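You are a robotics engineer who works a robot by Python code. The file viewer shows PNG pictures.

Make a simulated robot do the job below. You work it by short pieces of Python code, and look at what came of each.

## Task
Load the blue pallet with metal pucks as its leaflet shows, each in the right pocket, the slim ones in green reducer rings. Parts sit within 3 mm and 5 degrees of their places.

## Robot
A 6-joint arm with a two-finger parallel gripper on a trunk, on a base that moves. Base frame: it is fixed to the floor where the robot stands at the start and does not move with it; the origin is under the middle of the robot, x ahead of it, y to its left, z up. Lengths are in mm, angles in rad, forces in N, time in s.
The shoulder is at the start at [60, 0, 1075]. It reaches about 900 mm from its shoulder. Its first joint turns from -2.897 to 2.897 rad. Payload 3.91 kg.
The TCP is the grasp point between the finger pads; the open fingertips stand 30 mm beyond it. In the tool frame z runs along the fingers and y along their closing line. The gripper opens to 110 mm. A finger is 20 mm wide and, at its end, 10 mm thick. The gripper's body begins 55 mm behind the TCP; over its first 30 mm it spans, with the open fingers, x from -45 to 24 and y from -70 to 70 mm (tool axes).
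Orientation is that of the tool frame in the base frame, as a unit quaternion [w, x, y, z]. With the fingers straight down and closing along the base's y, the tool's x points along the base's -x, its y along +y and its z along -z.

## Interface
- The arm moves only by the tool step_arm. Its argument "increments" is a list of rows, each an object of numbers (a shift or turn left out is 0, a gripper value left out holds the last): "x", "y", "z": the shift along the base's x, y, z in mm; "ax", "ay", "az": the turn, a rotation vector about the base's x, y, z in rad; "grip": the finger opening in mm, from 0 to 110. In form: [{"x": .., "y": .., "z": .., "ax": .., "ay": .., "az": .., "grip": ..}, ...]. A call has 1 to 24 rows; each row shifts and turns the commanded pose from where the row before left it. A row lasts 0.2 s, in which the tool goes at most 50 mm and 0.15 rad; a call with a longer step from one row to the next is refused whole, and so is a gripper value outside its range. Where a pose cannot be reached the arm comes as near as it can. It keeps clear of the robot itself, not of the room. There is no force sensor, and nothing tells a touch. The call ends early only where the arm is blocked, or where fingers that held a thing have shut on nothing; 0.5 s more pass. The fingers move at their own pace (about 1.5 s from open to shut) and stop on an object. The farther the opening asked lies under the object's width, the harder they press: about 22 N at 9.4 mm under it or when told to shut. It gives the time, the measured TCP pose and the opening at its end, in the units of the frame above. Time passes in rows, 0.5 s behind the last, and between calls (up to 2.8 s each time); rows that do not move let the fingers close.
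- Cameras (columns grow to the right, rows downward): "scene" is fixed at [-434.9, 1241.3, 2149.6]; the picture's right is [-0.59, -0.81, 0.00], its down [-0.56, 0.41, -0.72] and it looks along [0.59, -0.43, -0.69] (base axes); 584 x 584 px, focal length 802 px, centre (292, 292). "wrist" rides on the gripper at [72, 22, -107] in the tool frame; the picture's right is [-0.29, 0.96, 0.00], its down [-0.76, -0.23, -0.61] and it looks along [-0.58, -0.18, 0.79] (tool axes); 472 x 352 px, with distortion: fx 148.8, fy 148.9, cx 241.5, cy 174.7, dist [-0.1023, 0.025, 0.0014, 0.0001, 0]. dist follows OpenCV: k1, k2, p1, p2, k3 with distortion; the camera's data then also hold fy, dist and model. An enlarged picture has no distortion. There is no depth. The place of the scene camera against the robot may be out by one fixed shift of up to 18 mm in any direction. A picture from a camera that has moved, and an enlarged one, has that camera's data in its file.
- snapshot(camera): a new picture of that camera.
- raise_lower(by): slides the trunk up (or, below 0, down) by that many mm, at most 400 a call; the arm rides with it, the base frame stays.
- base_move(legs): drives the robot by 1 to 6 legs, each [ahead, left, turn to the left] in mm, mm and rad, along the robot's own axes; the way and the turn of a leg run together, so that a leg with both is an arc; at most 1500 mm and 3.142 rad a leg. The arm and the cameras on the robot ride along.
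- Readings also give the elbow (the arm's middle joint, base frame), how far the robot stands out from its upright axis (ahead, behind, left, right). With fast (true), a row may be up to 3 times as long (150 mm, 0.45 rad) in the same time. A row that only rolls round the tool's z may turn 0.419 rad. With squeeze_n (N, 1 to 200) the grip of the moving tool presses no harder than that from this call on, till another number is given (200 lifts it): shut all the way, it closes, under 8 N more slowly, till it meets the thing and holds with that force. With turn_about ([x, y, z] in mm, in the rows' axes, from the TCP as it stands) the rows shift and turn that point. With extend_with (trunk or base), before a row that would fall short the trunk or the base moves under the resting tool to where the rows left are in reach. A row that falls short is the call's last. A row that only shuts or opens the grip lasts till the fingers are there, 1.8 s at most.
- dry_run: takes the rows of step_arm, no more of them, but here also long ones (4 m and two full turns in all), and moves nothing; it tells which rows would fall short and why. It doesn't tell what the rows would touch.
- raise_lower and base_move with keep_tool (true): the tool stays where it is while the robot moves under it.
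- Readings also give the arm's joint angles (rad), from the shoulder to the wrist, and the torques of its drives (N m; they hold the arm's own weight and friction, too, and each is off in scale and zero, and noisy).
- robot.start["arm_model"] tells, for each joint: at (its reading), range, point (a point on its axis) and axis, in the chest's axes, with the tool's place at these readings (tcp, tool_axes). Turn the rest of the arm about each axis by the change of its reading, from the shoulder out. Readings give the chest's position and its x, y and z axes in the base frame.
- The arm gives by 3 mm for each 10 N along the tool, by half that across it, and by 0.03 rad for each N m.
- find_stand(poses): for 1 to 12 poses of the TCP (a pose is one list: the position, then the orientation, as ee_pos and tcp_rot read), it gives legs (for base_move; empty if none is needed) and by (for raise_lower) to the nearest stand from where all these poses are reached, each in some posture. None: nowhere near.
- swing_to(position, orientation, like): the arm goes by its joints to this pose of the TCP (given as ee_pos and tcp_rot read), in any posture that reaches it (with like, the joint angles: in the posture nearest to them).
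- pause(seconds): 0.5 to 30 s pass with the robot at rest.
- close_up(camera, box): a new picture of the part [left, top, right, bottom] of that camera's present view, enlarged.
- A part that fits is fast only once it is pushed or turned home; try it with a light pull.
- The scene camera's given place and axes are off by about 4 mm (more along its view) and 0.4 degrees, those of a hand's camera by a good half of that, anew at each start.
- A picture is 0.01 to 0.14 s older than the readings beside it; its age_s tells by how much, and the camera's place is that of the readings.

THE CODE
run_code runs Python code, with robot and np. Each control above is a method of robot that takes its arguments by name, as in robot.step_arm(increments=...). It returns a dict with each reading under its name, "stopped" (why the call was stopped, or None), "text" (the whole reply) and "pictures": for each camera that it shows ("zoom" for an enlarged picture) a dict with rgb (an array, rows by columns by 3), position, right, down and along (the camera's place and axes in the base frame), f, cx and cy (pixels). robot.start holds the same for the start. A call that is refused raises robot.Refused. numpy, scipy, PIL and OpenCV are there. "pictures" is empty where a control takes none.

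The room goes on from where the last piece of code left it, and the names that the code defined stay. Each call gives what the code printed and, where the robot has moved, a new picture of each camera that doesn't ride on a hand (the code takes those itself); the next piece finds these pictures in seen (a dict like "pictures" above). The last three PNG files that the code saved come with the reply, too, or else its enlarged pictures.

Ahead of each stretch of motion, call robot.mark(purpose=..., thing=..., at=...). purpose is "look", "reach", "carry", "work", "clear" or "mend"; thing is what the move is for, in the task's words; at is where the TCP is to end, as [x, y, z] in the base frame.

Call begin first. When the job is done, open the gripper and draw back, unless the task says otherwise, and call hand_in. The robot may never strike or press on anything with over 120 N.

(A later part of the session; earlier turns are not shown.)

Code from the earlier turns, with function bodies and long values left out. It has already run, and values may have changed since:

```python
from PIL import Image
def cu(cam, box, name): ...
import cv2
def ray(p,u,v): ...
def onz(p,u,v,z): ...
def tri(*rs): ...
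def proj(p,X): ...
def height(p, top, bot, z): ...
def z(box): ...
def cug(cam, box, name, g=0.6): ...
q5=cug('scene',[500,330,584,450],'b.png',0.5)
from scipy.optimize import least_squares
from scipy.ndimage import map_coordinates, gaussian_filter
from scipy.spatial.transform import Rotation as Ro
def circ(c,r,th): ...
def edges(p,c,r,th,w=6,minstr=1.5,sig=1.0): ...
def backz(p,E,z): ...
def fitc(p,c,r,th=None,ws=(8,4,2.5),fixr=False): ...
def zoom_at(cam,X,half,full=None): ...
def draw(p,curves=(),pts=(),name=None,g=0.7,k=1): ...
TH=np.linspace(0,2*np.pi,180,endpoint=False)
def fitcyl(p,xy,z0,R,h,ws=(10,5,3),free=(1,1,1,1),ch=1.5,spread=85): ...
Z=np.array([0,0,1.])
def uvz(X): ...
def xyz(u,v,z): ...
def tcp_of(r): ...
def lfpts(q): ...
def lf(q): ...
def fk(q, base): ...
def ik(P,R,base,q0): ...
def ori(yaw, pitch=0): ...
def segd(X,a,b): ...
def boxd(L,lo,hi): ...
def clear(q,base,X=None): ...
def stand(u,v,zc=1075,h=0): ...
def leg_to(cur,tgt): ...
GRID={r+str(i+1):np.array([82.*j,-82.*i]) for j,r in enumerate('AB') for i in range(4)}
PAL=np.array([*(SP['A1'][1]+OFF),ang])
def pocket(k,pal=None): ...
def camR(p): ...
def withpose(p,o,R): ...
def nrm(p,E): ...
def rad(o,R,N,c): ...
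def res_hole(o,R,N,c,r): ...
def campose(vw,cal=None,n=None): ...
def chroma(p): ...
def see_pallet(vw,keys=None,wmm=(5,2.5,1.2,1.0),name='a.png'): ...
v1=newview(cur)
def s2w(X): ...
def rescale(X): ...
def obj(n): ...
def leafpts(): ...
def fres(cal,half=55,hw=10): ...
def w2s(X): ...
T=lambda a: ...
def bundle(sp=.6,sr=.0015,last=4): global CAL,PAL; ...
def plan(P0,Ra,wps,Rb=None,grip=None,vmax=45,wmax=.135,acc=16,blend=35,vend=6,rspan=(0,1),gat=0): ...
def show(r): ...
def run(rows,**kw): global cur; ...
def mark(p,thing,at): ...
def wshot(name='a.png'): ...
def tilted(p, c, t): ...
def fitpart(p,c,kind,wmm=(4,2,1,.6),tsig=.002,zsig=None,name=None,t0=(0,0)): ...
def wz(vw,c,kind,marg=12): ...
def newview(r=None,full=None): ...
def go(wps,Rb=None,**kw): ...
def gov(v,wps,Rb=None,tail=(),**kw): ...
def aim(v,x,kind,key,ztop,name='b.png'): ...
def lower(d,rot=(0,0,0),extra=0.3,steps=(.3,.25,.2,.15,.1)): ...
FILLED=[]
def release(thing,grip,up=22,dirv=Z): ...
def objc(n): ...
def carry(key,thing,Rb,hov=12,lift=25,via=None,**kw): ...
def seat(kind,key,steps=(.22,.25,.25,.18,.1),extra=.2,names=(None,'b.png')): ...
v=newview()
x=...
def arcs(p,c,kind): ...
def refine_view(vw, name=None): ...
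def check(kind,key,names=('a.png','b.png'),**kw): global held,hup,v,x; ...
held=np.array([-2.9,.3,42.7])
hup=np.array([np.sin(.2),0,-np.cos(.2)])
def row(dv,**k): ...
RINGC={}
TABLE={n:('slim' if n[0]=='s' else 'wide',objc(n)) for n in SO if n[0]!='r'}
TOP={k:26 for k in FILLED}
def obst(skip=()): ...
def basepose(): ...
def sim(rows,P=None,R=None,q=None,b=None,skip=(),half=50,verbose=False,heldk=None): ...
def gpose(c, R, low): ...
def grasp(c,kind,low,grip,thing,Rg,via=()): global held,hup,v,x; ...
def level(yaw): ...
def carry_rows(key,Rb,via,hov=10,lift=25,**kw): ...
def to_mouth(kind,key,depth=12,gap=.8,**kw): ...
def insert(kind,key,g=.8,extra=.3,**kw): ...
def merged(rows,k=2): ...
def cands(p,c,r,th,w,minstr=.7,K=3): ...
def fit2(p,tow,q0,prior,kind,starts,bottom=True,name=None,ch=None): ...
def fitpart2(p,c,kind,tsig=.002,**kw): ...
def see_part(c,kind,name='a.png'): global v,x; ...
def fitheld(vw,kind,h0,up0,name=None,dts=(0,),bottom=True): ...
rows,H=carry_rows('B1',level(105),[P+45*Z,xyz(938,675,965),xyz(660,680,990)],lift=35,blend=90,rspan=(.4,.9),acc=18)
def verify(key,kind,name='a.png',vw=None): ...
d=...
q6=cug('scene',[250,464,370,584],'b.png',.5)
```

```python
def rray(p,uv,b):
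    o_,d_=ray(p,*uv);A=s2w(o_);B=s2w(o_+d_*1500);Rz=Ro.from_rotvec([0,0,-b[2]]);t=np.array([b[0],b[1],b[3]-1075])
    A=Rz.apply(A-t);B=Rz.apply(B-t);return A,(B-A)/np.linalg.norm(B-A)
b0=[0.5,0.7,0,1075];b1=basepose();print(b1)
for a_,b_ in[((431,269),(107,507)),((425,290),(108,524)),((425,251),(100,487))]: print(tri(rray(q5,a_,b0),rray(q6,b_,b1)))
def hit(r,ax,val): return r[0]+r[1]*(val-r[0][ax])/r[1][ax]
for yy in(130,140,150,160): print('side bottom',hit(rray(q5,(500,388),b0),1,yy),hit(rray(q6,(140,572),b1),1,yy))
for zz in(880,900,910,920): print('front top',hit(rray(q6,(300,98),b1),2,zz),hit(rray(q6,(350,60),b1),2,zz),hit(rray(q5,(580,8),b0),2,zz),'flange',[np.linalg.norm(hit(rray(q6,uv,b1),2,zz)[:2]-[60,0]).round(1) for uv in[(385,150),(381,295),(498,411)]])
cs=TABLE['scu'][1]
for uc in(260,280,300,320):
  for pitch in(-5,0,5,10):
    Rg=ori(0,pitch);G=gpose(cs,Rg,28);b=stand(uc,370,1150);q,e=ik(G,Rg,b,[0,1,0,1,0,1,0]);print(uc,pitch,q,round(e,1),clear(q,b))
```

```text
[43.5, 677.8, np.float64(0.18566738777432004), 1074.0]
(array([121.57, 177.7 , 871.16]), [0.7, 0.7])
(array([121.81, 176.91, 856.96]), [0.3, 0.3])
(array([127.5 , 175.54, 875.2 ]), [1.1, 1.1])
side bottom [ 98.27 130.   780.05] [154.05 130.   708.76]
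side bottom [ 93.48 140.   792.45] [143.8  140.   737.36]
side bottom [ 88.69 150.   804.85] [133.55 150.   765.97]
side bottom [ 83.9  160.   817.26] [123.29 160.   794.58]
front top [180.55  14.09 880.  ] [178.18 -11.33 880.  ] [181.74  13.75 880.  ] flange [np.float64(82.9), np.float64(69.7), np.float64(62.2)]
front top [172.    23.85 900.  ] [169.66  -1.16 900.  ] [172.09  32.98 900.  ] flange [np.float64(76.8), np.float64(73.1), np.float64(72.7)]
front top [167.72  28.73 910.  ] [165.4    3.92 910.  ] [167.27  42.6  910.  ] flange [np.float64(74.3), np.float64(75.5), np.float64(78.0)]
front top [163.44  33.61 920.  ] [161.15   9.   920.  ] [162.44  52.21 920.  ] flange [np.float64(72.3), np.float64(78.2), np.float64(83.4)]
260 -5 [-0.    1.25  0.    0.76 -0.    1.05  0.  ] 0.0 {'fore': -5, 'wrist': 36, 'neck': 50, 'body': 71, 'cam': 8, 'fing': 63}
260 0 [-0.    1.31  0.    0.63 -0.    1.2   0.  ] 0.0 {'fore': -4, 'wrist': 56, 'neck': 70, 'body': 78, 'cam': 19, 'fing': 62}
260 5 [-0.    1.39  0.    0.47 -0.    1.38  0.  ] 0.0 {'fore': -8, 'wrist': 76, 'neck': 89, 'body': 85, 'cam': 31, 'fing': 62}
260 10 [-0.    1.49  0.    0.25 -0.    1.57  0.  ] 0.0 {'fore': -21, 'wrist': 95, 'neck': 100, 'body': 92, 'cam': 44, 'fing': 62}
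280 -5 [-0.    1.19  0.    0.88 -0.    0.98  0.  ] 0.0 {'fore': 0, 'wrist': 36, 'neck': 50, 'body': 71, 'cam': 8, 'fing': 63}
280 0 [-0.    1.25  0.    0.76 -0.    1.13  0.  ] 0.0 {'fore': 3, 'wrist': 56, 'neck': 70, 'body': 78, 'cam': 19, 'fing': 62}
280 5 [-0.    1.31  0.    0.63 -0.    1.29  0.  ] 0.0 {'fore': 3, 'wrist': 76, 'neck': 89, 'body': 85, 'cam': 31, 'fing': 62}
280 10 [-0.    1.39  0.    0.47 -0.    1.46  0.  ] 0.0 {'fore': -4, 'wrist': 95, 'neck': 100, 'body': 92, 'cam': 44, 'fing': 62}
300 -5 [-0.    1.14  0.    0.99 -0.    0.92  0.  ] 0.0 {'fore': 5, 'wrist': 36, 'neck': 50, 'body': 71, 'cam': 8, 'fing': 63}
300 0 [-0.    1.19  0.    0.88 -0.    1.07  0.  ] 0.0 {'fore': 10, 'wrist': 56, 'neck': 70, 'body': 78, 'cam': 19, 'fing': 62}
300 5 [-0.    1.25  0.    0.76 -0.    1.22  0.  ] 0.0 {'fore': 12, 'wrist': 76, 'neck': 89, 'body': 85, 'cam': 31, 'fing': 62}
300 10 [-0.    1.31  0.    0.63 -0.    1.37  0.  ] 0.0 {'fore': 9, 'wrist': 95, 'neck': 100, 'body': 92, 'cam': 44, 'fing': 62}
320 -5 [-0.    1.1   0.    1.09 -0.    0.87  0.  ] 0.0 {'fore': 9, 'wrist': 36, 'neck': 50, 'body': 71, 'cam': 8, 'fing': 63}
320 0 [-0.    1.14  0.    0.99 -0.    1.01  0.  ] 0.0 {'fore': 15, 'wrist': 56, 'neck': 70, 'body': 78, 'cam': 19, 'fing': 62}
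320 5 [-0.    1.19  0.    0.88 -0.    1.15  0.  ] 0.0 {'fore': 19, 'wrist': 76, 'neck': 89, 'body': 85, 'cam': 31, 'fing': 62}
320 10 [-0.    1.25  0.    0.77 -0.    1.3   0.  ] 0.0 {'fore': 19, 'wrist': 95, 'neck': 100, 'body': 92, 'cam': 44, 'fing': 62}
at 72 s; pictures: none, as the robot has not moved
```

```python
b=basepose();st2=stand(168,245,1075,0.005);L=leg_to([41.5,677.5,b[2]],st2);print(L)
c=objc('brass');mark('reach','wide brass puck',c+45*Z)
cur=robot.base_move(legs=[L]);show(cur);print(uvz(cur['chest position']),cur['robot x, y, heading'])
wshot('a.png')
Rg=ori(90,0);G=gpose(c,Rg,14.5);H=G+34*Z
vw=newview();rows=plan(vw['P'],vw['Rt'],[xyz(760,40,975),H],Rg,blend=100,rspan=(0,.8),grip=76)
sim(rows+[row([0,0,-34])],skip=['brass'],half=52,verbose=True);print(robot.dry_run(increments=rows+[row([0,0,-34])])['text'])
```

```text
[-0.7418979239039294, -412.5090442451697, 0.009109152110659963]
t 74.6 P [610.4, 91.8, 956.0] q [0.208, 0.78, -0.484, 0.338] open 68.1 J [0.356, 0.641, 0.0, 1.859, -1.456, 0.637, -0.949] T [-0.7, -14.81, -0.94, -3.44, -0.46, 0.6, 0.07] chest [120.2, 271.6, 1074.8]  
[ 169.28  244.05 1074.8 ] [121.4, 273.0, 0.195]
0 [629.16 -20.3  957.42] [ 0.33  0.65  0.    1.83 -1.4   0.65 -0.99] 0.0
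1 [652.97  -9.33 960.62] [ 0.31  0.66  0.    1.73 -1.15  0.66 -1.19] 0.0
2 [674.52   0.6  963.52] [ 0.31  0.68  0.    1.61 -0.86  0.7  -1.43] 0.0
3 [692.38   8.87 965.88] [ 0.32  0.71  0.    1.5  -0.62  0.77 -1.62] 0.0
4 [709.19  17.   967.69] [ 0.33  0.74  0.    1.4  -0.42  0.86 -1.75] 0.0
5 [726.27  25.99 968.71] [ 0.34  0.78  0.    1.28 -0.26  0.97 -1.84] 0.0
6 [745.37  37.27 968.42] [ 0.35  0.84  0.    1.16 -0.12  1.08 -1.89] 0.0
7 [771.32  56.19 963.91] [ 0.34  0.92  0.    1.03 -0.01  1.19 -1.9 ] 0.0
8 [790.65  76.84 953.02] [ 0.3   0.97  0.    0.97 -0.    1.21 -1.86] 0.0
9 [802.57  91.17 944.48] [ 0.27  1.    0.    0.93 -0.    1.21 -1.83] 0.0
10 [808.73  98.58 940.06] [ 0.25  1.02  0.    0.91 -0.    1.21 -1.82] 0.0
11 [808.73  98.58 906.06] [ 0.25  1.07  0.    0.93 -0.    1.14 -1.82] 0.0
12 rows; ik err 0.0 max dq 0.29 end q [ 0.25  1.07  0.    0.93 -0.    1.14 -1.82]
{'leaf/fore': (45, 11), 'leaf/wrist': (35, 11), 'leaf/neck': (40, 10), 'leaf/body': (32, 11), 'leaf/fing': (67, 10), 'parts/body': (67, 11), 'parts/fing': (31, 2)}
every row is in reach
at 75 s; pictures: scene, a.png
```

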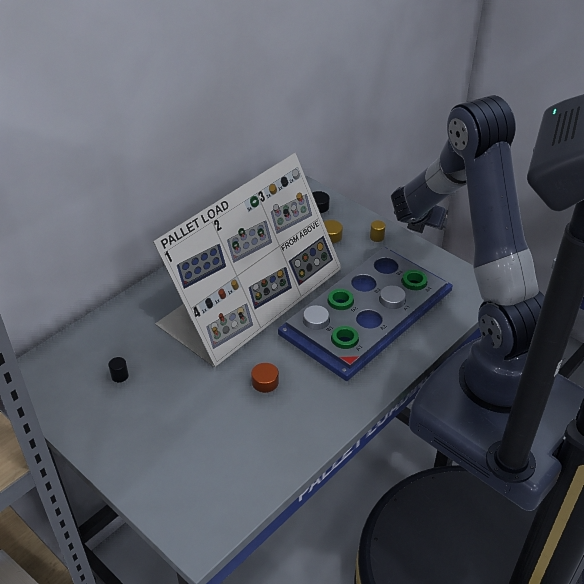

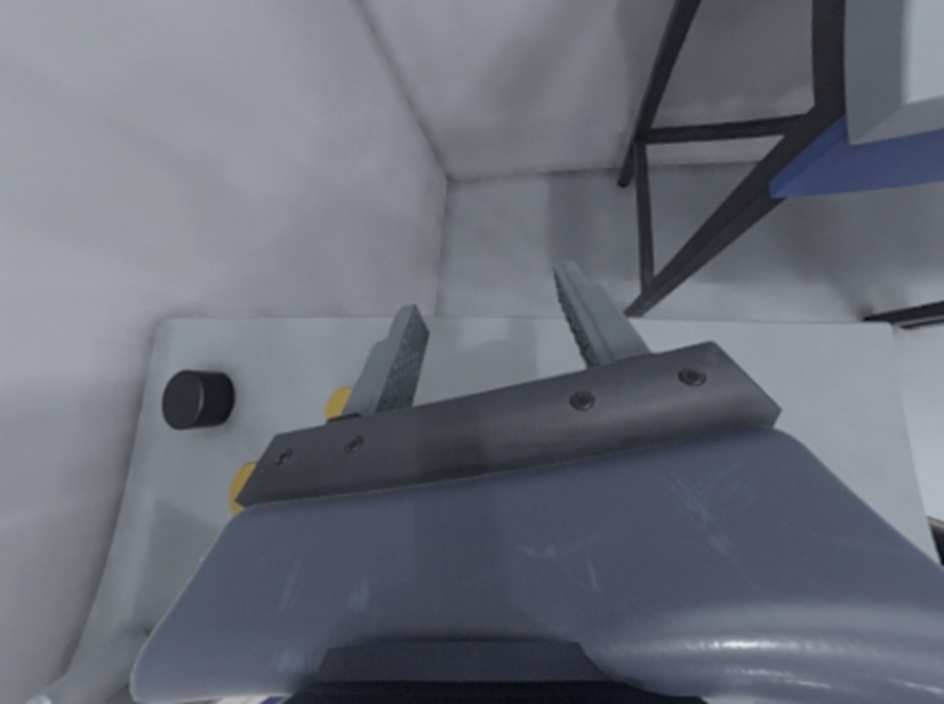

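```python
full=withpose(vw['full'],*campose(vw));print('wall',uvz(onz(full,219,152,0)),uvz(onz(full,224,90,0)),'table',uvz(onz(full,79,160,861)),uvz(onz(full,446,161,861)))
q7=cug('scene',[400,330,584,530],'b.png',.5);b2=basepose()
run(rows);c=see_part(c,'wide');wshot('c.png');
```

```text
wall [1037.56 -317.87    0.  ] [1048.41 -882.32    0.  ] table [1035.63  -52.75  861.  ] [376.91 -59.67 861.  ]
t 77.4 P [775.2, 249.9, 940.8] q [-0.001, 0.77, -0.639, 0.001] open 76.3 J [0.253, 1.014, 0.0, 0.916, 0.0, 1.21, -1.813] T [-0.39, -22.05, -0.95, -6.12, 0.05, 0.04, -0.02] chest [120.4, 272.9, 1075.2]  
wide fit [778.66 248.06 861.65] tilt mrad [ 0.15 -0.06] in 128/130 rms 0.09
wide fit2 [778.65 248.05 861.93] tilt mrad [ 1.64 -0.25] in 213/230 rms 0.049
moved [ 3.04 -1.32  0.37] TCP [776.57 250.47 940.44]
at 77 s; pictures: scene, b.png, a.png, c.png
```

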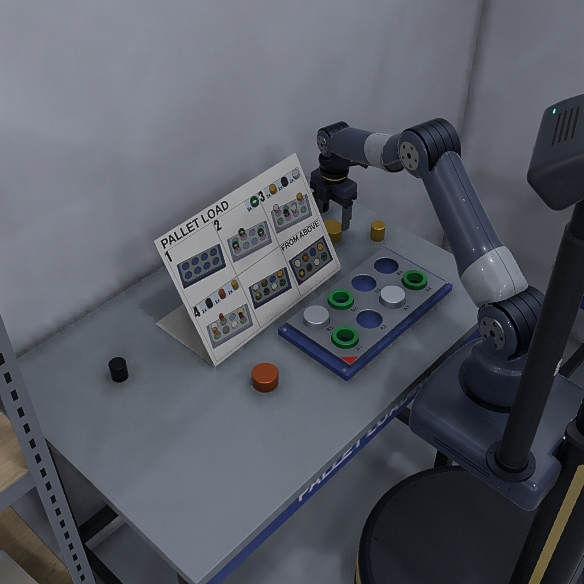

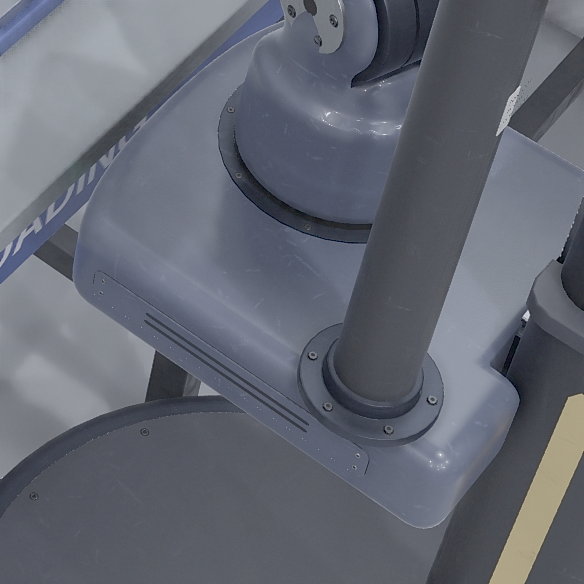

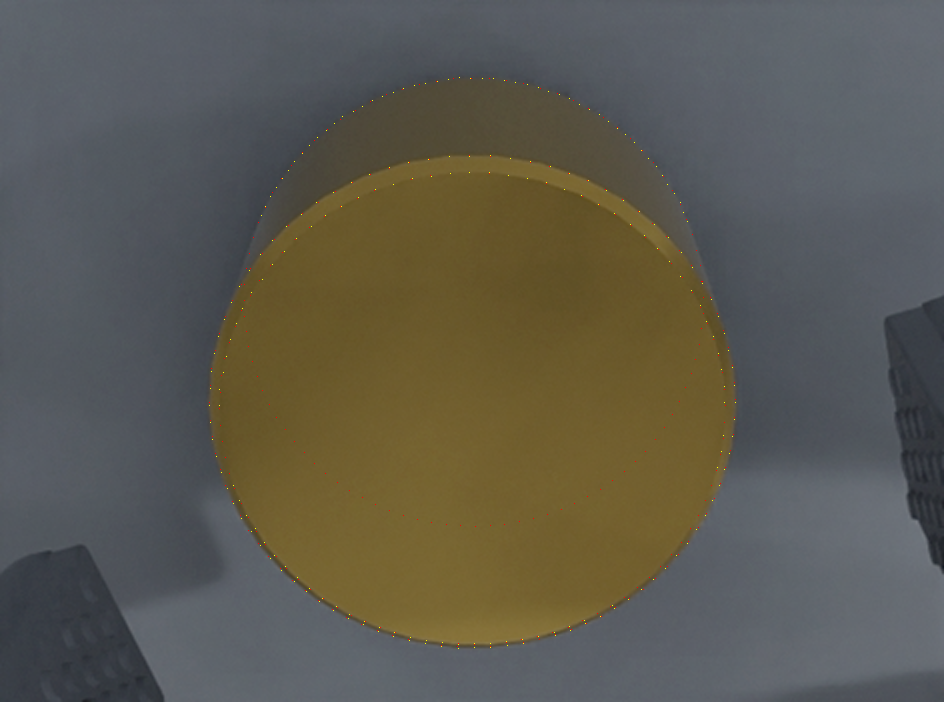

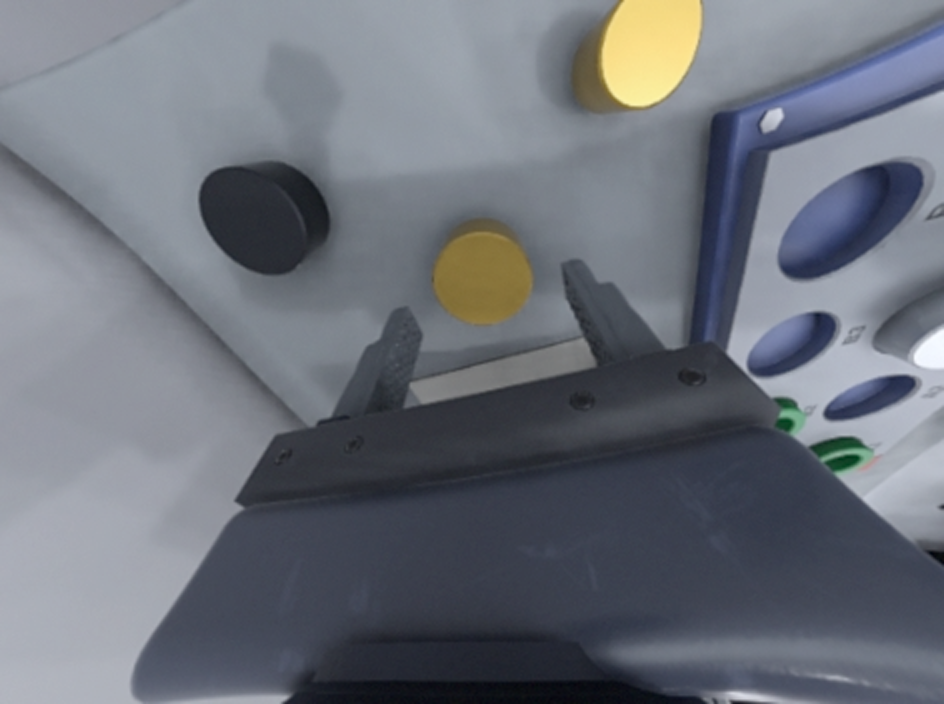

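```python
c0=objc('blk');xx=fitpart(wz(v,c0,'wide'),c0,'wide',wmm=(5,2.5,1));TABLE['blk']=('wide',np.r_[xx[:2],861.5]);print(uvz(xx[:3]),uvz(c0))
full=withpose(v['full'],*campose(v));print('foot right edge',uvz(onz(full,206,190,864)),uvz(onz(full,290,169,864)))
ok=grasp(c,'wide',14,36,'wide brass puck',Rg);print(ok)
if ok:
    P=v['P'];rows,H=carry_rows('B4',level(90),[np.r_[P[:2],978]],lift=25,blend=45,acc=12,vmax=40)
    sim(rows,skip=['brass'],half=40,heldk='wide')
    mark('carry','wide brass puck to pocket B4',H-22*Z)
    run(rows);d=check('wide','B4',dts=(-.05,0,.05))
```

```text
wide fit [892.97 200.68 861.7 ] tilt mrad [ 0.31 -0.88] in 126/128 rms 0.06
[914.79  28.63 861.7 ] [912.57  30.55 861.56]
foot right edge [898.39 175.53 864.  ] [758.69 173.34 864.  ]
wide fit [778.63 248.06 861.66] tilt mrad [ 0.14 -0.05] in 120/130 rms 0.07
wide fit2 [778.63 248.03 861.95] tilt mrad [ 1.54 -0.19] in 211/230 rms 0.044
moved [-0.02 -0.02  0.02] TCP [776.57 250.47 940.44]
4 rows
t 79.1 P [778.4, 248.4, 905.7] q [0.0, 0.77, -0.639, 0.0] open 55.3 J [0.257, 1.072, 0.0, 0.918, 0.0, 1.15, -1.815] T [-0.74, -22.49, -0.92, -5.88, 0.01, -0.25, 0.05] chest [120.4, 272.9, 1075.2]  
wide fit2 [777.97 247.34 860.97] tilt mrad [ 1.47 -1.54] in 205/230 rms 0.062
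turned -1.2
held [ 0.79  0.35 44.01]
True
10 rows; ik err 0.0 max dq 0.17 end q [ 0.32  0.58  0.    1.7  -0.    0.86 -1.88]
{'leaf/fore': (47, 0), 'leaf/wrist': (37, 0), 'leaf/neck': (42, 0), 'leaf/body': (25, 4), 'leaf/fing': (58, 4), 'leaf/held': (44, 4), 'parts/fing': (15, 9), 'parts/held': (10, 9)}
t 81.6 P [585.6, 235.4, 949.2] q [0.001, 0.772, -0.635, 0.001] open 55.3 J [0.321, 0.578, 0.0, 1.7, -0.002, 0.864, -1.888] T [-0.55, -17.62, -0.86, -5.83, 0.0, 0.06, 0.04] chest [120.2, 272.8, 1075.2]  
B3:26/0.11 n [-0.09  0.39 -0.24] [ 0.64 11.29  0.01]
outer A3:24/+0.06 A4:49/-0.01 B3:27/-0.01 B4:44/+0.00 n [-0.84 -0.08  0.03] [ 0.82  1.02 -1.08]
wide fit2 [584.47 232.93 906.02] tilt mrad [-1.82 -0.51] in 210/230 rms 0.060
turned 1.9
to floor [  1.39   0.59 -22.97] (along closing -1.48, across -0.31) held [ 0.89  0.38 43.92] was [ 0.79  0.35 44.01]
at 82 s; pictures: scene, c.png, a.png, b.png
```

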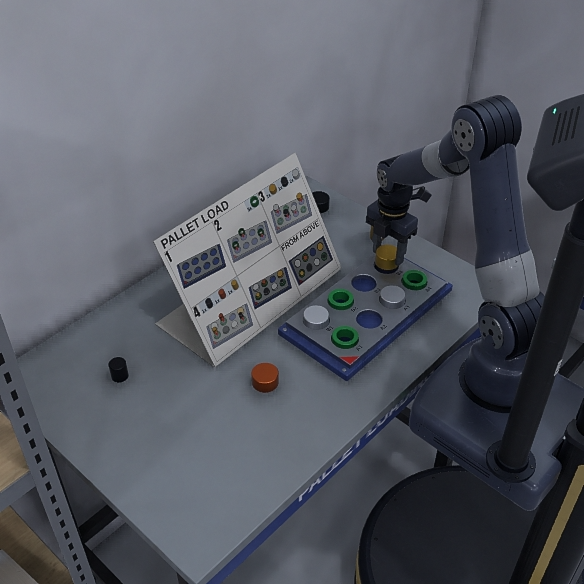

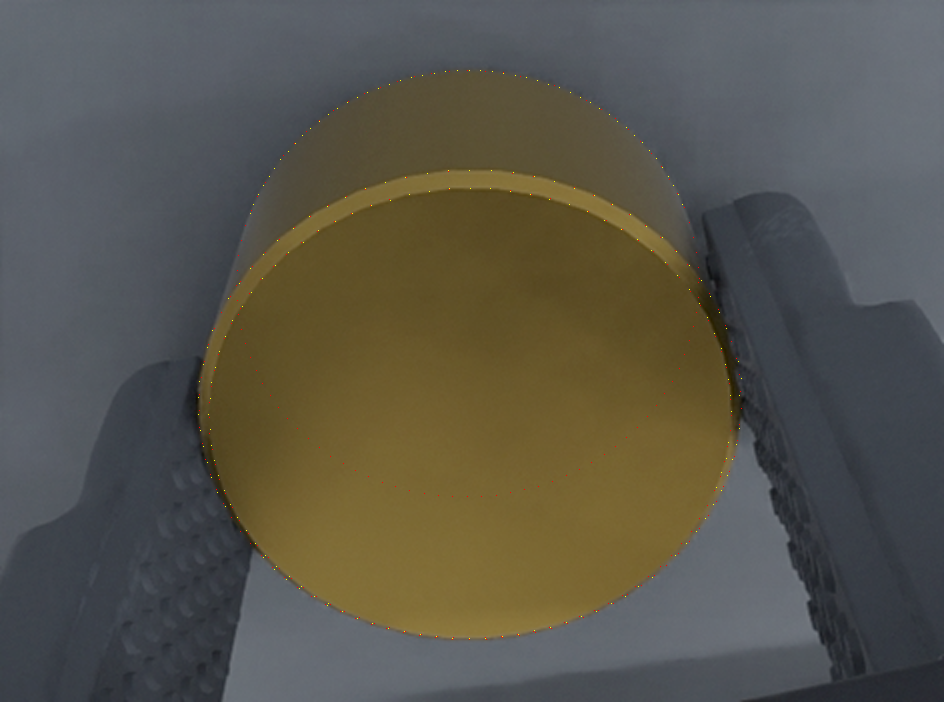

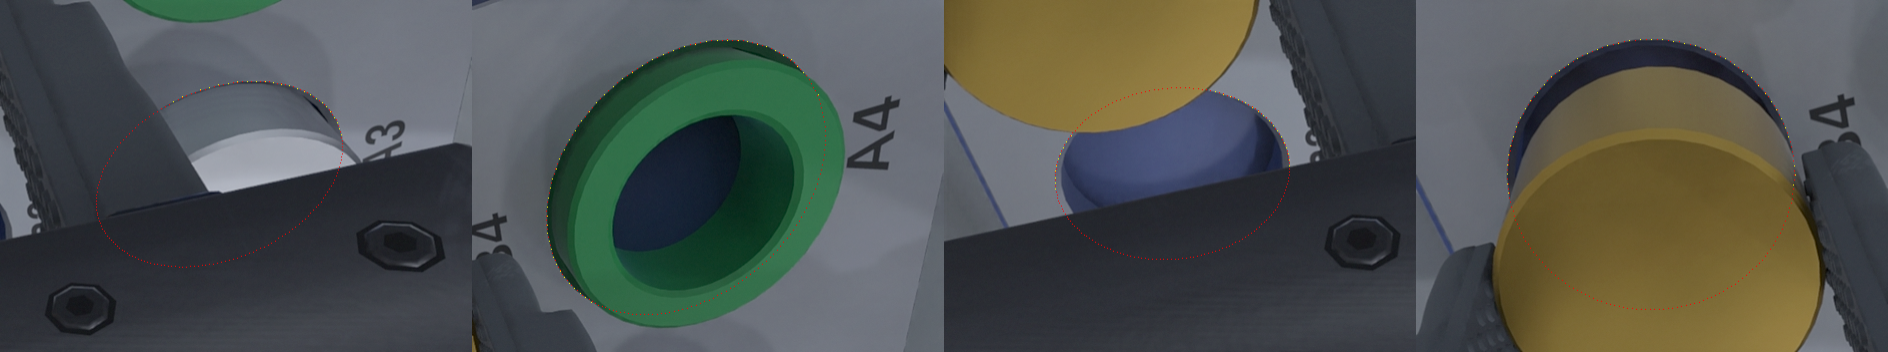

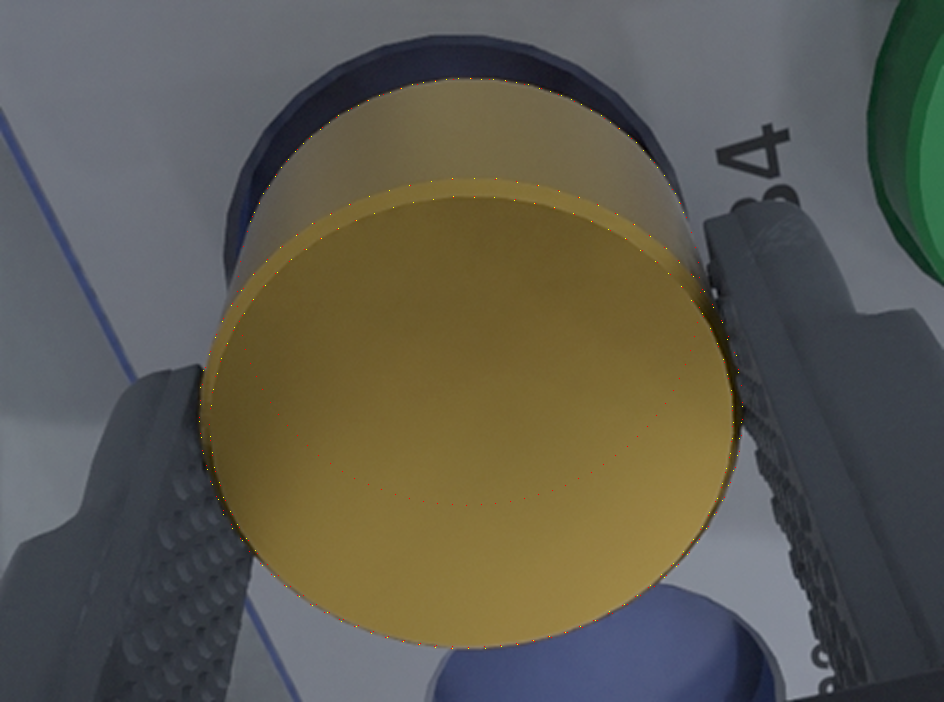

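```python
def register(vw,name=None):
    vw['n']=np.zeros(6);ps={};o,R=campose(vw);full=withpose(vw['full'],o,R)
    for k in GRID:
        c=pocket(k)
        if (c-o)@R[:,2]<0.4*np.linalg.norm(c-o) or np.linalg.norm(c-o)>330: continue
        m=proj(full,c)[0]
        if 0<m[0]<472 and -5<m[1]<245-0.22*(m[0]-120): ps[k]=wz(vw,c-13*Z,'ring',7)
    def get(w):
        o,R=campose(vw);out={}
        for k,p in ps.items():
            p.setdefault('_g',gaussian_filter(255*(p['rgb']/255.)**0.7,(.8,.8,0)));c=pocket(k);th=TH[::2]
            if k in FILLED: th=np.arctan2(*(o-c)[[1,0]])+np.radians(np.arange(-100,100,4))
            C=cands(withpose(p,o,R),c,29.85,th,max(2.5,w*p['f']/((c-o)@R[:,2])),minstr=1.5)
            if len(C): out[k]=(C,nrm(p,C.reshape(-1,2)))
        return out
    def res(n,G,per=False):
        o,R=campose(vw,n=n);out={}
        for k,(C,N) in G.items():
            e=(rad(o,R,N,pocket(k))-29.87).reshape(len(C),-1);i=e.argmax(1) if OUTER else np.abs(e).argmin(1);j=np.arange(len(C));out[k]=(e[j,i],C[j,i])
        return out if per else np.concatenate([a for a,_ in out.values()])
    def opt(G,fs):
        def g(n): r=res(n,G)/fs;return np.r_[r/np.sqrt(1+r*r)*.8,n[:3]/.8,n[3:]/.0012]
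        vw['n']=least_squares(g,vw['n'],x_scale=[1,1,1,.003,.003,.003],max_nfev=30).x
    OUTER=True;G=get(3.2)
    for fs in(1.2,.5,.2): opt(G,fs)
    OUTER=False;G=get(.7);opt(G,.15)
    o,R=campose(vw);ims=[];out=[]
    for k,(r,E) in res(vw['n'],G,True).items():
        g=np.abs(r)<.25;out.append('%s:%d/%+.2f'%(k,g.sum(),r[g].mean() if g.any() else 0))
        if name: ims.append(cv2.resize(draw(withpose(ps[k],o,R),[circ(pocket(k),29.85,TH)],[E[g]]),(472,352)))
    print('rims',' '.join(out),'n',vw['n'][:3],vw['n'][3:]*1000)
    if name:
        while len(ims)%4: ims.append(ims[0]*0)
        Image.fromarray(np.vstack([np.hstack(ims[i:i+4]) for i in range(0,len(ims),4)])).save(name)
    return vw
def target(kind,key): return np.r_[RINGC[key][:2],PAL[2]-12] if kind=='slim' else pocket(key)-12*Z
def check(kind,key,names=('a.png','b.png'),**kw):
    global v,x,held,hup
    v=register(newview(),names[0]);x,h,hup=fitheld(v,kind,held,hup,names[1],**kw)
    d=target(kind,key)-x[:3];ey=v['Rt'][:,1];print('to floor',d,'(along closing %.2f, across %.2f)'%(d[:2]@ey[:2],d@np.cross(Z,ey)),'held',h,'was',held);held=h;return d
d=check('wide','B4',names=(None,None));RINGC['A4']=verify('A4','ring',None,v)
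if np.linalg.norm(d-[1.39,.59,-22.97])<.6:
    d=to_mouth('wide','B4')
    if np.linalg.norm(d[:2])<.7: d=insert('wide','B4',extra=.9)
```

```text
rims A3:27/+0.09 A4:49/-0.02 B3:30/-0.01 B4:45/-0.01 n [-0.84 -0.08 -0.02] [ 0.6   0.98 -1.11]
wide fit2 [584.47 232.91 905.96] tilt mrad [-2.17 -0.26] in 207/230 rms 0.054
turned 0.1
to floor [  1.4    0.61 -22.9 ] (along closing -1.49, across -0.32) held [ 0.9   0.39 43.93] was [ 0.89  0.38 43.92]
ring fit2 [505.87 217.34 881.66] tilt mrad [ 0.86 -1.47] in 152/180 rms 0.051
== A4 ring off its place by [ 0.43 -0.19 -1.39]
t 82.5 P [587.7, 233.8, 939.2] q [0.001, 0.772, -0.635, 0.001] open 55.3 J [0.318, 0.602, 0.0, 1.7, -0.002, 0.838, -1.885] T [-0.52, -17.99, -0.81, -5.68, 0.02, 0.08, 0.0] chest [120.2, 272.8, 1075.2]  
rims A3:19/+0.03 A4:49/-0.01 B3:35/-0.01 B4:44/-0.01 n [-0.62  0.22 -0.59] [ 0.18  0.96 -0.05]
wide fit2 [586.28 233.9  895.58] tilt mrad [-2.03 -0.35] in 212/230 rms 0.058
turned -0.6
to floor [ -0.42  -0.39 -12.53] (along closing 0.48, across 0.30) held [ 0.87  0.4  43.94] was [ 0.9   0.39 43.93]
t 83.5 P [586.8, 235.0, 925.4] q [0.001, 0.772, -0.635, 0.001] open 55.3 J [0.318, 0.628, 0.0, 1.71, -0.002, 0.801, -1.885] T [-0.84, -17.46, -0.82, -5.12, 0.21, 0.29, 0.01] chest [120.3, 272.7, 1075.2]  
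rims A3:19/+0.04 A4:48/+0.00 B3:28/-0.01 B4:44/-0.00 n [-0.23  0.89  0.78] [ 0.7   0.91 -1.31]
wide fit2 [585.49 233.59 882.38] tilt mrad [ 1.07 -0.07] in 159/180 rms 0.066
turned -4.1
to floor [ 0.37 -0.07  0.68] (along closing -0.35, across 0.15) held [ 0.73  0.33 43.98] was [ 0.87  0.4  43.94]
at 84 s; pictures: scene, a.png, b.png
```

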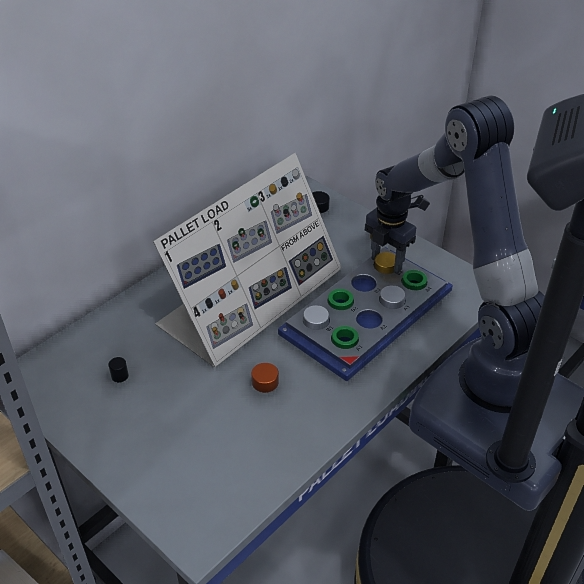

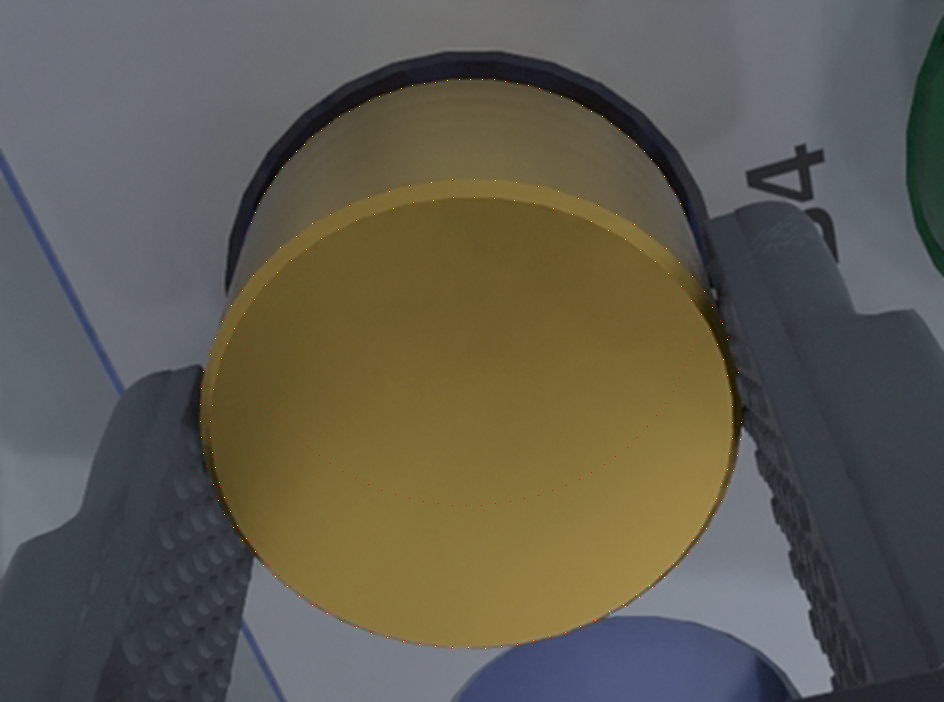

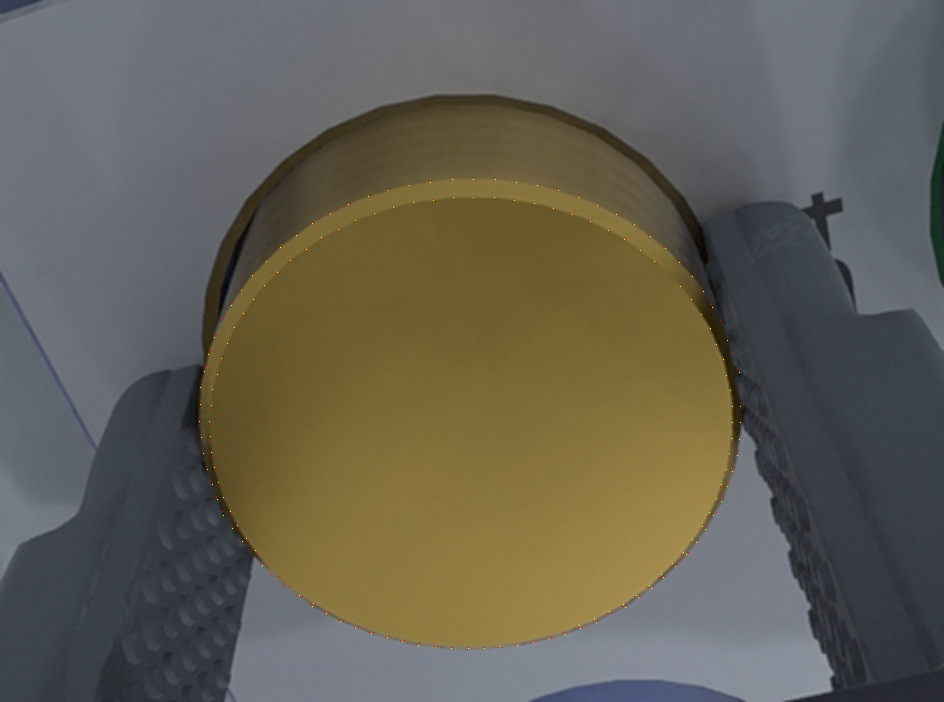

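```python
release('wide brass puck in B4',68,up=30);FILLED.append('B4');TOP['B4']=32;TABLE.pop('brass')
_=verify('B4','wide','b.png',register(newview()))
c=TABLE['blk'][1];Rg=ori(0,-14);G=gpose(c,Rg,14.3);H=G+34*Z
vw=newview();rows=plan(vw['P'],vw['Rt'],[xyz(720,45,975),H],Rg,blend=120,rspan=(0,.95),grip=76,gat=.3,wmax=.145)
sim(rows+[row([0,0,-34])],skip=['blk'],half=52);print(robot.dry_run(increments=rows+[row([0,0,-34])])['text'])
```

```text
t 84.7 P [586.8, 235.1, 956.7] q [0.001, 0.772, -0.635, 0.001] open 67.9 J [0.318, 0.567, 0.0, 1.691, -0.003, 0.881, -1.883] T [-1.06, -14.87, -0.94, -4.44, 0.02, 0.08, 0.04] chest [120.6, 272.9, 1074.7]  
rims A3:27/+0.05 A4:49/-0.03 B3:50/-0.01 B4:47/-0.01 n [-1.54  0.96 -0.26] [ 0.74  0.7  -0.61]
wide fit2 [585.63 233.55 881.61] tilt mrad [2.06 0.87] in 161/180 rms 0.050
== B4 wide off its place by [-0.24  0.04 -1.45]
16 rows; ik err 0.0 max dq 0.16 end q [ 0.34  1.3   0.    0.46  0.09  1.15 -0.36]
{'leaf/body': (57, 8), 'parts/fing': (13, 0)}
every row is in reach
at 85 s; pictures: scene, b.png
```

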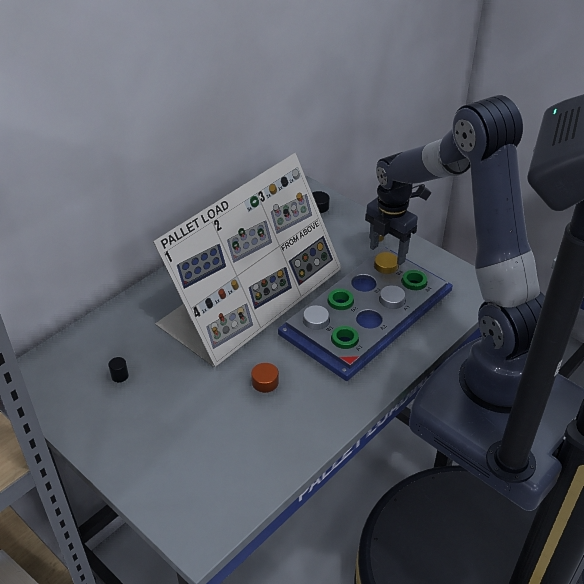

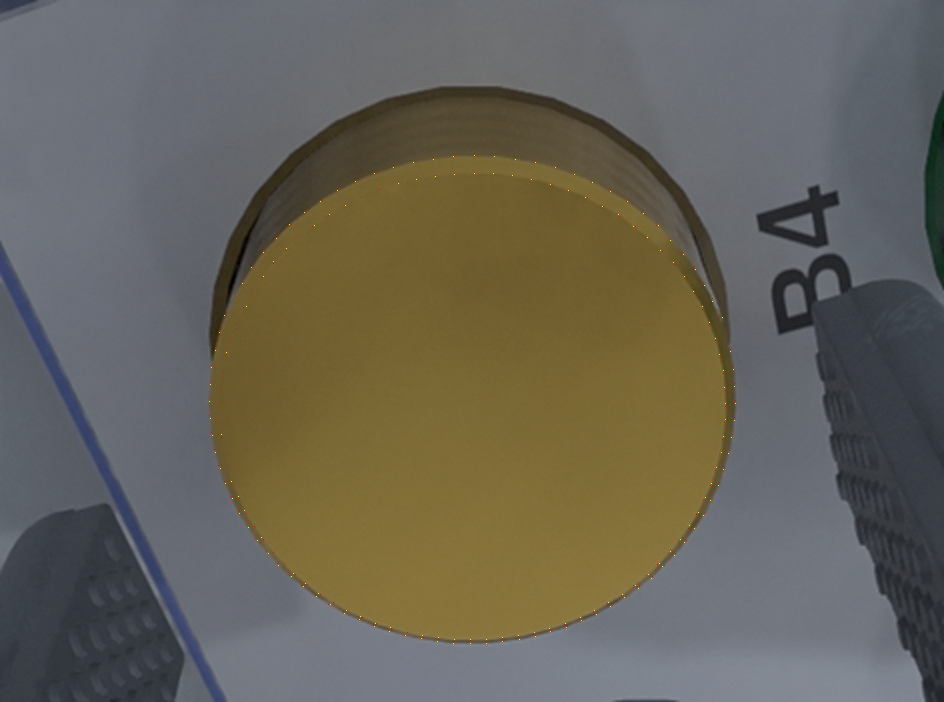

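```python
mark('reach','wide black puck',G)
run(rows);c=see_part(c,'wide');wshot('c.png');vK=v
```

```text
t 88.7 P [887.9, 198.6, 944.7] q [0.124, -0.09, 0.988, 0.016] open 76.2 J [0.34, 1.253, 0.0, 0.449, 0.094, 1.204, -0.351] T [-0.34, -25.58, -0.82, -6.34, 0.15, -0.29, 0.0] chest [120.8, 272.6, 1074.1]  
wide fit [891.59 201.26 861.36] tilt mrad [ 0.1  -0.05] in 119/129 rms 0.05
wide fit2 [891.53 201.26 861.55] tilt mrad [ 0.79 -0.4 ] in 207/230 rms 0.064
moved [-1.44  0.58  0.05] TCP [888.32 198.66 943.47]
at 89 s; pictures: scene, a.png, c.png
```

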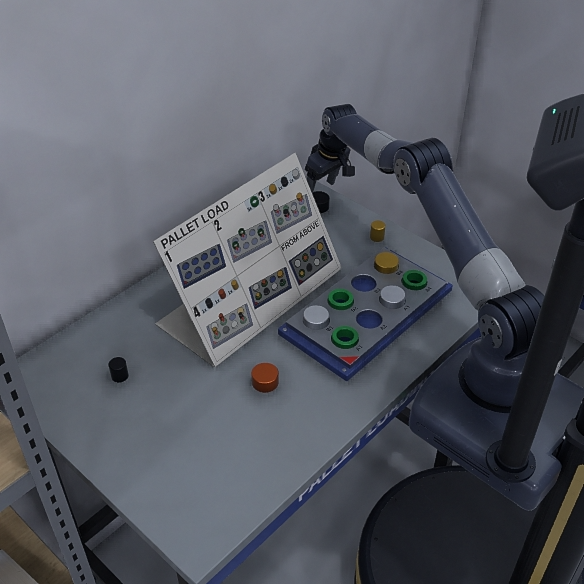

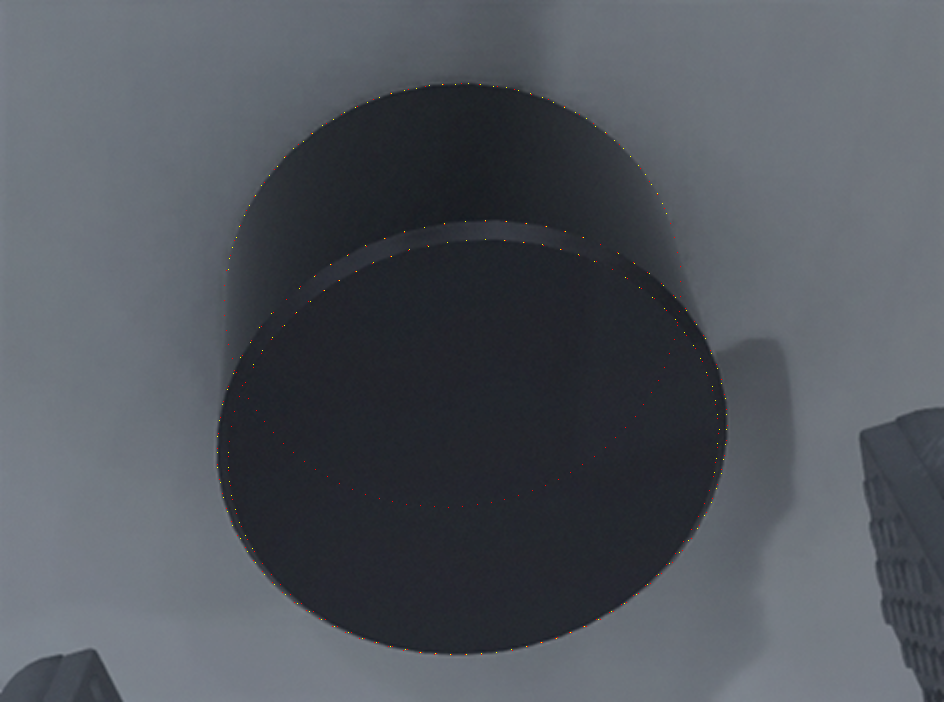

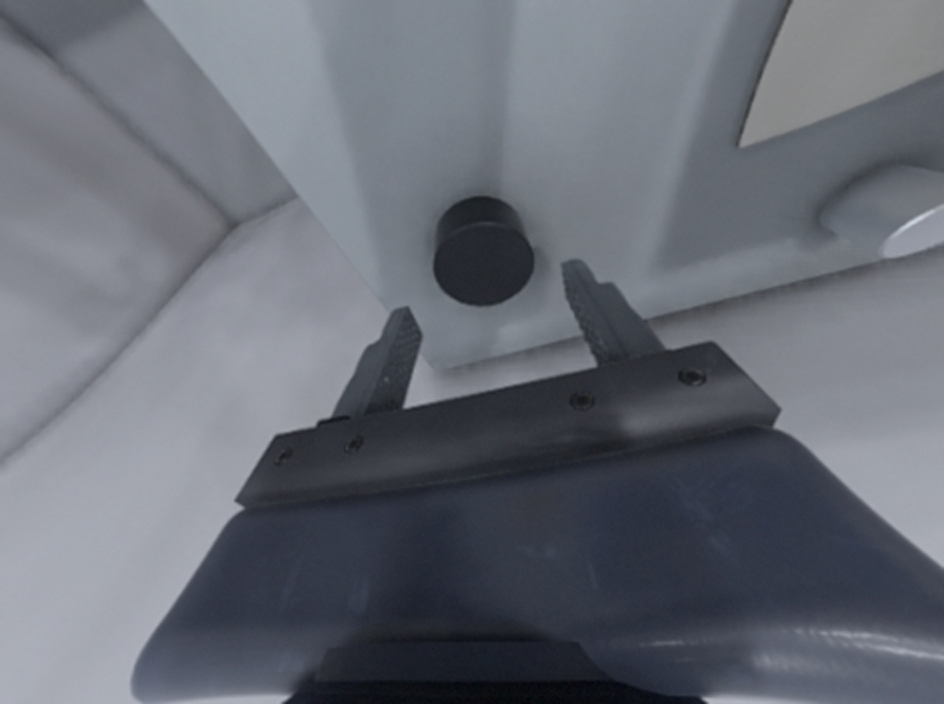

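```python
full=withpose(v['full'],*campose(v));print('wall',uvz(onz(full,148,99,0)),uvz(onz(full,118,112,0)),'table back',uvz(onz(full,219,185,861)),uvz(onz(full,400,141,861)),'foot',uvz(onz(full,370,73,864)))
ok=grasp(c,'wide',14.3,36,'wide black puck',Rg);print(ok)
if ok:
    P=v['P'];rows,H=carry_rows('A2',level(25),[np.r_[P[:2],975],xyz(680,70,990)],lift=35,blend=70,acc=14,vmax=45)
    sim(rows,skip=['blk'],half=40,heldk='wide');print(robot.dry_run(increments=rows)['text'])
```

```text
wall [1047.2  -593.96    0.  ] [1041.05 -857.65    0.  ] table back [1031.67  -49.74  861.  ] [1033.92  277.64  861.  ] foot [901.1  179.15 864.  ]
wide fit [891.59 201.25 861.38] tilt mrad [0.12 0.01] in 119/127 rms 0.06
wide fit2 [891.54 201.25 861.54] tilt mrad [ 0.95 -0.52] in 208/230 rms 0.067
moved [ 0.01 -0.   -0.01] TCP [888.32 198.66 943.47]
4 rows
t 90.4 P [884.6, 201.6, 907.8] q [0.123, -0.091, 0.988, 0.015] open 55.0 J [0.337, 1.285, 0.0, 0.497, 0.094, 1.127, -0.356] T [-1.07, -25.46, -0.93, -6.43, 0.19, -0.2, 0.05] chest [120.8, 272.6, 1074.1]  
wide fit2 [890.75 202.68 860.76] tilt mrad [ 0.3  -0.94] in 194/229 rms 0.064
turned -1.0
held [ 5.9   0.23 46.18]
True
16 rows; ik err 0.0 max dq 0.25 end q [-0.05  0.28  0.    2.19  0.21  0.45 -0.56]
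{'leaf/body': (54, 4), 'parts/fing': (14, 15), 'parts/held': (10, 15)}
every row is in reach
at 90 s; pictures: scene, c.png
```

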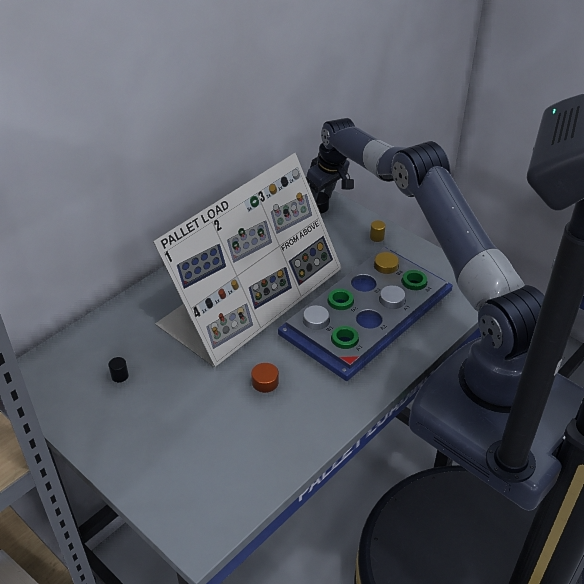

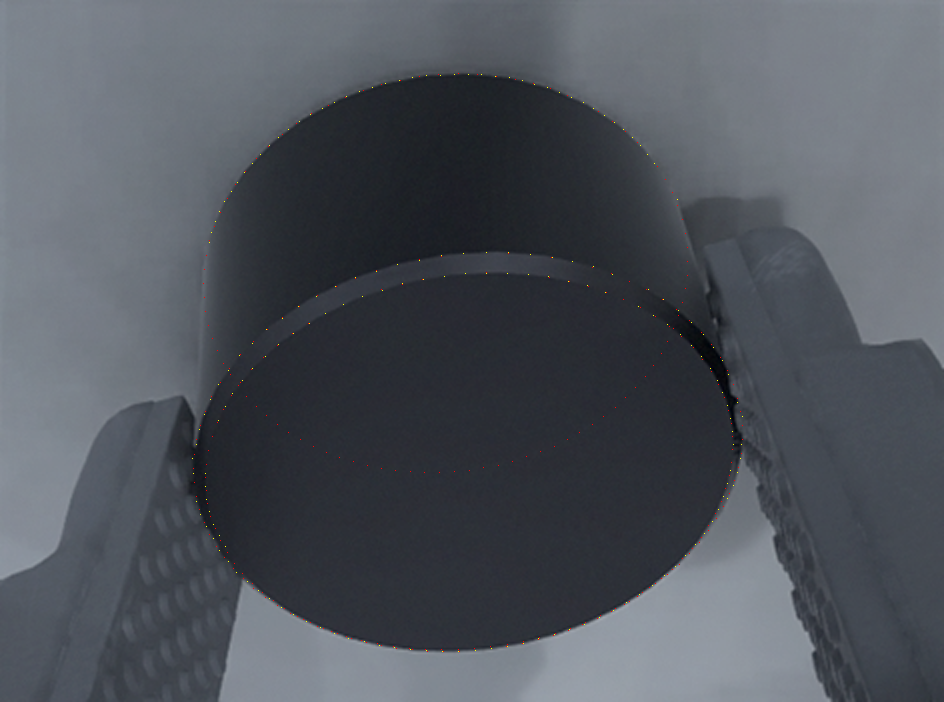

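```python
mark('carry','wide black puck to pocket A2',H-22*Z)
run(rows);d=check('wide','A2',dts=(-.05,0,.05))
```

```text
t 94.1 P [469.4, 376.4, 951.8] q [0.116, -0.302, 0.946, 0.034] open 54.9 J [-0.049, 0.281, 0.0, 2.189, 0.195, 0.45, -0.541] T [-0.48, -10.72, -0.88, -5.21, 0.08, -0.43, 0.07] chest [119.5, 272.9, 1075.0]  
rims A1:38/-0.03 A2:49/+0.01 A3:50/+0.01 A4:50/-0.01 B1:21/+0.05 B2:10/-0.05 B3:65/+0.02 B4:50/+0.01 n [0.4  0.56 1.51] [-0.27  0.35  0.79]
wide fit2 [474.37 378.43 905.84] tilt mrad [-10.43  -3.36] in 204/230 rms 0.066
turned 0.1
to floor [ -0.89  -0.04 -22.79] (along closing 0.49, across 0.75) held [ 6.02  0.21 46.12] was [ 5.9   0.23 46.18]
at 94 s; pictures: scene, a.png, b.png
```

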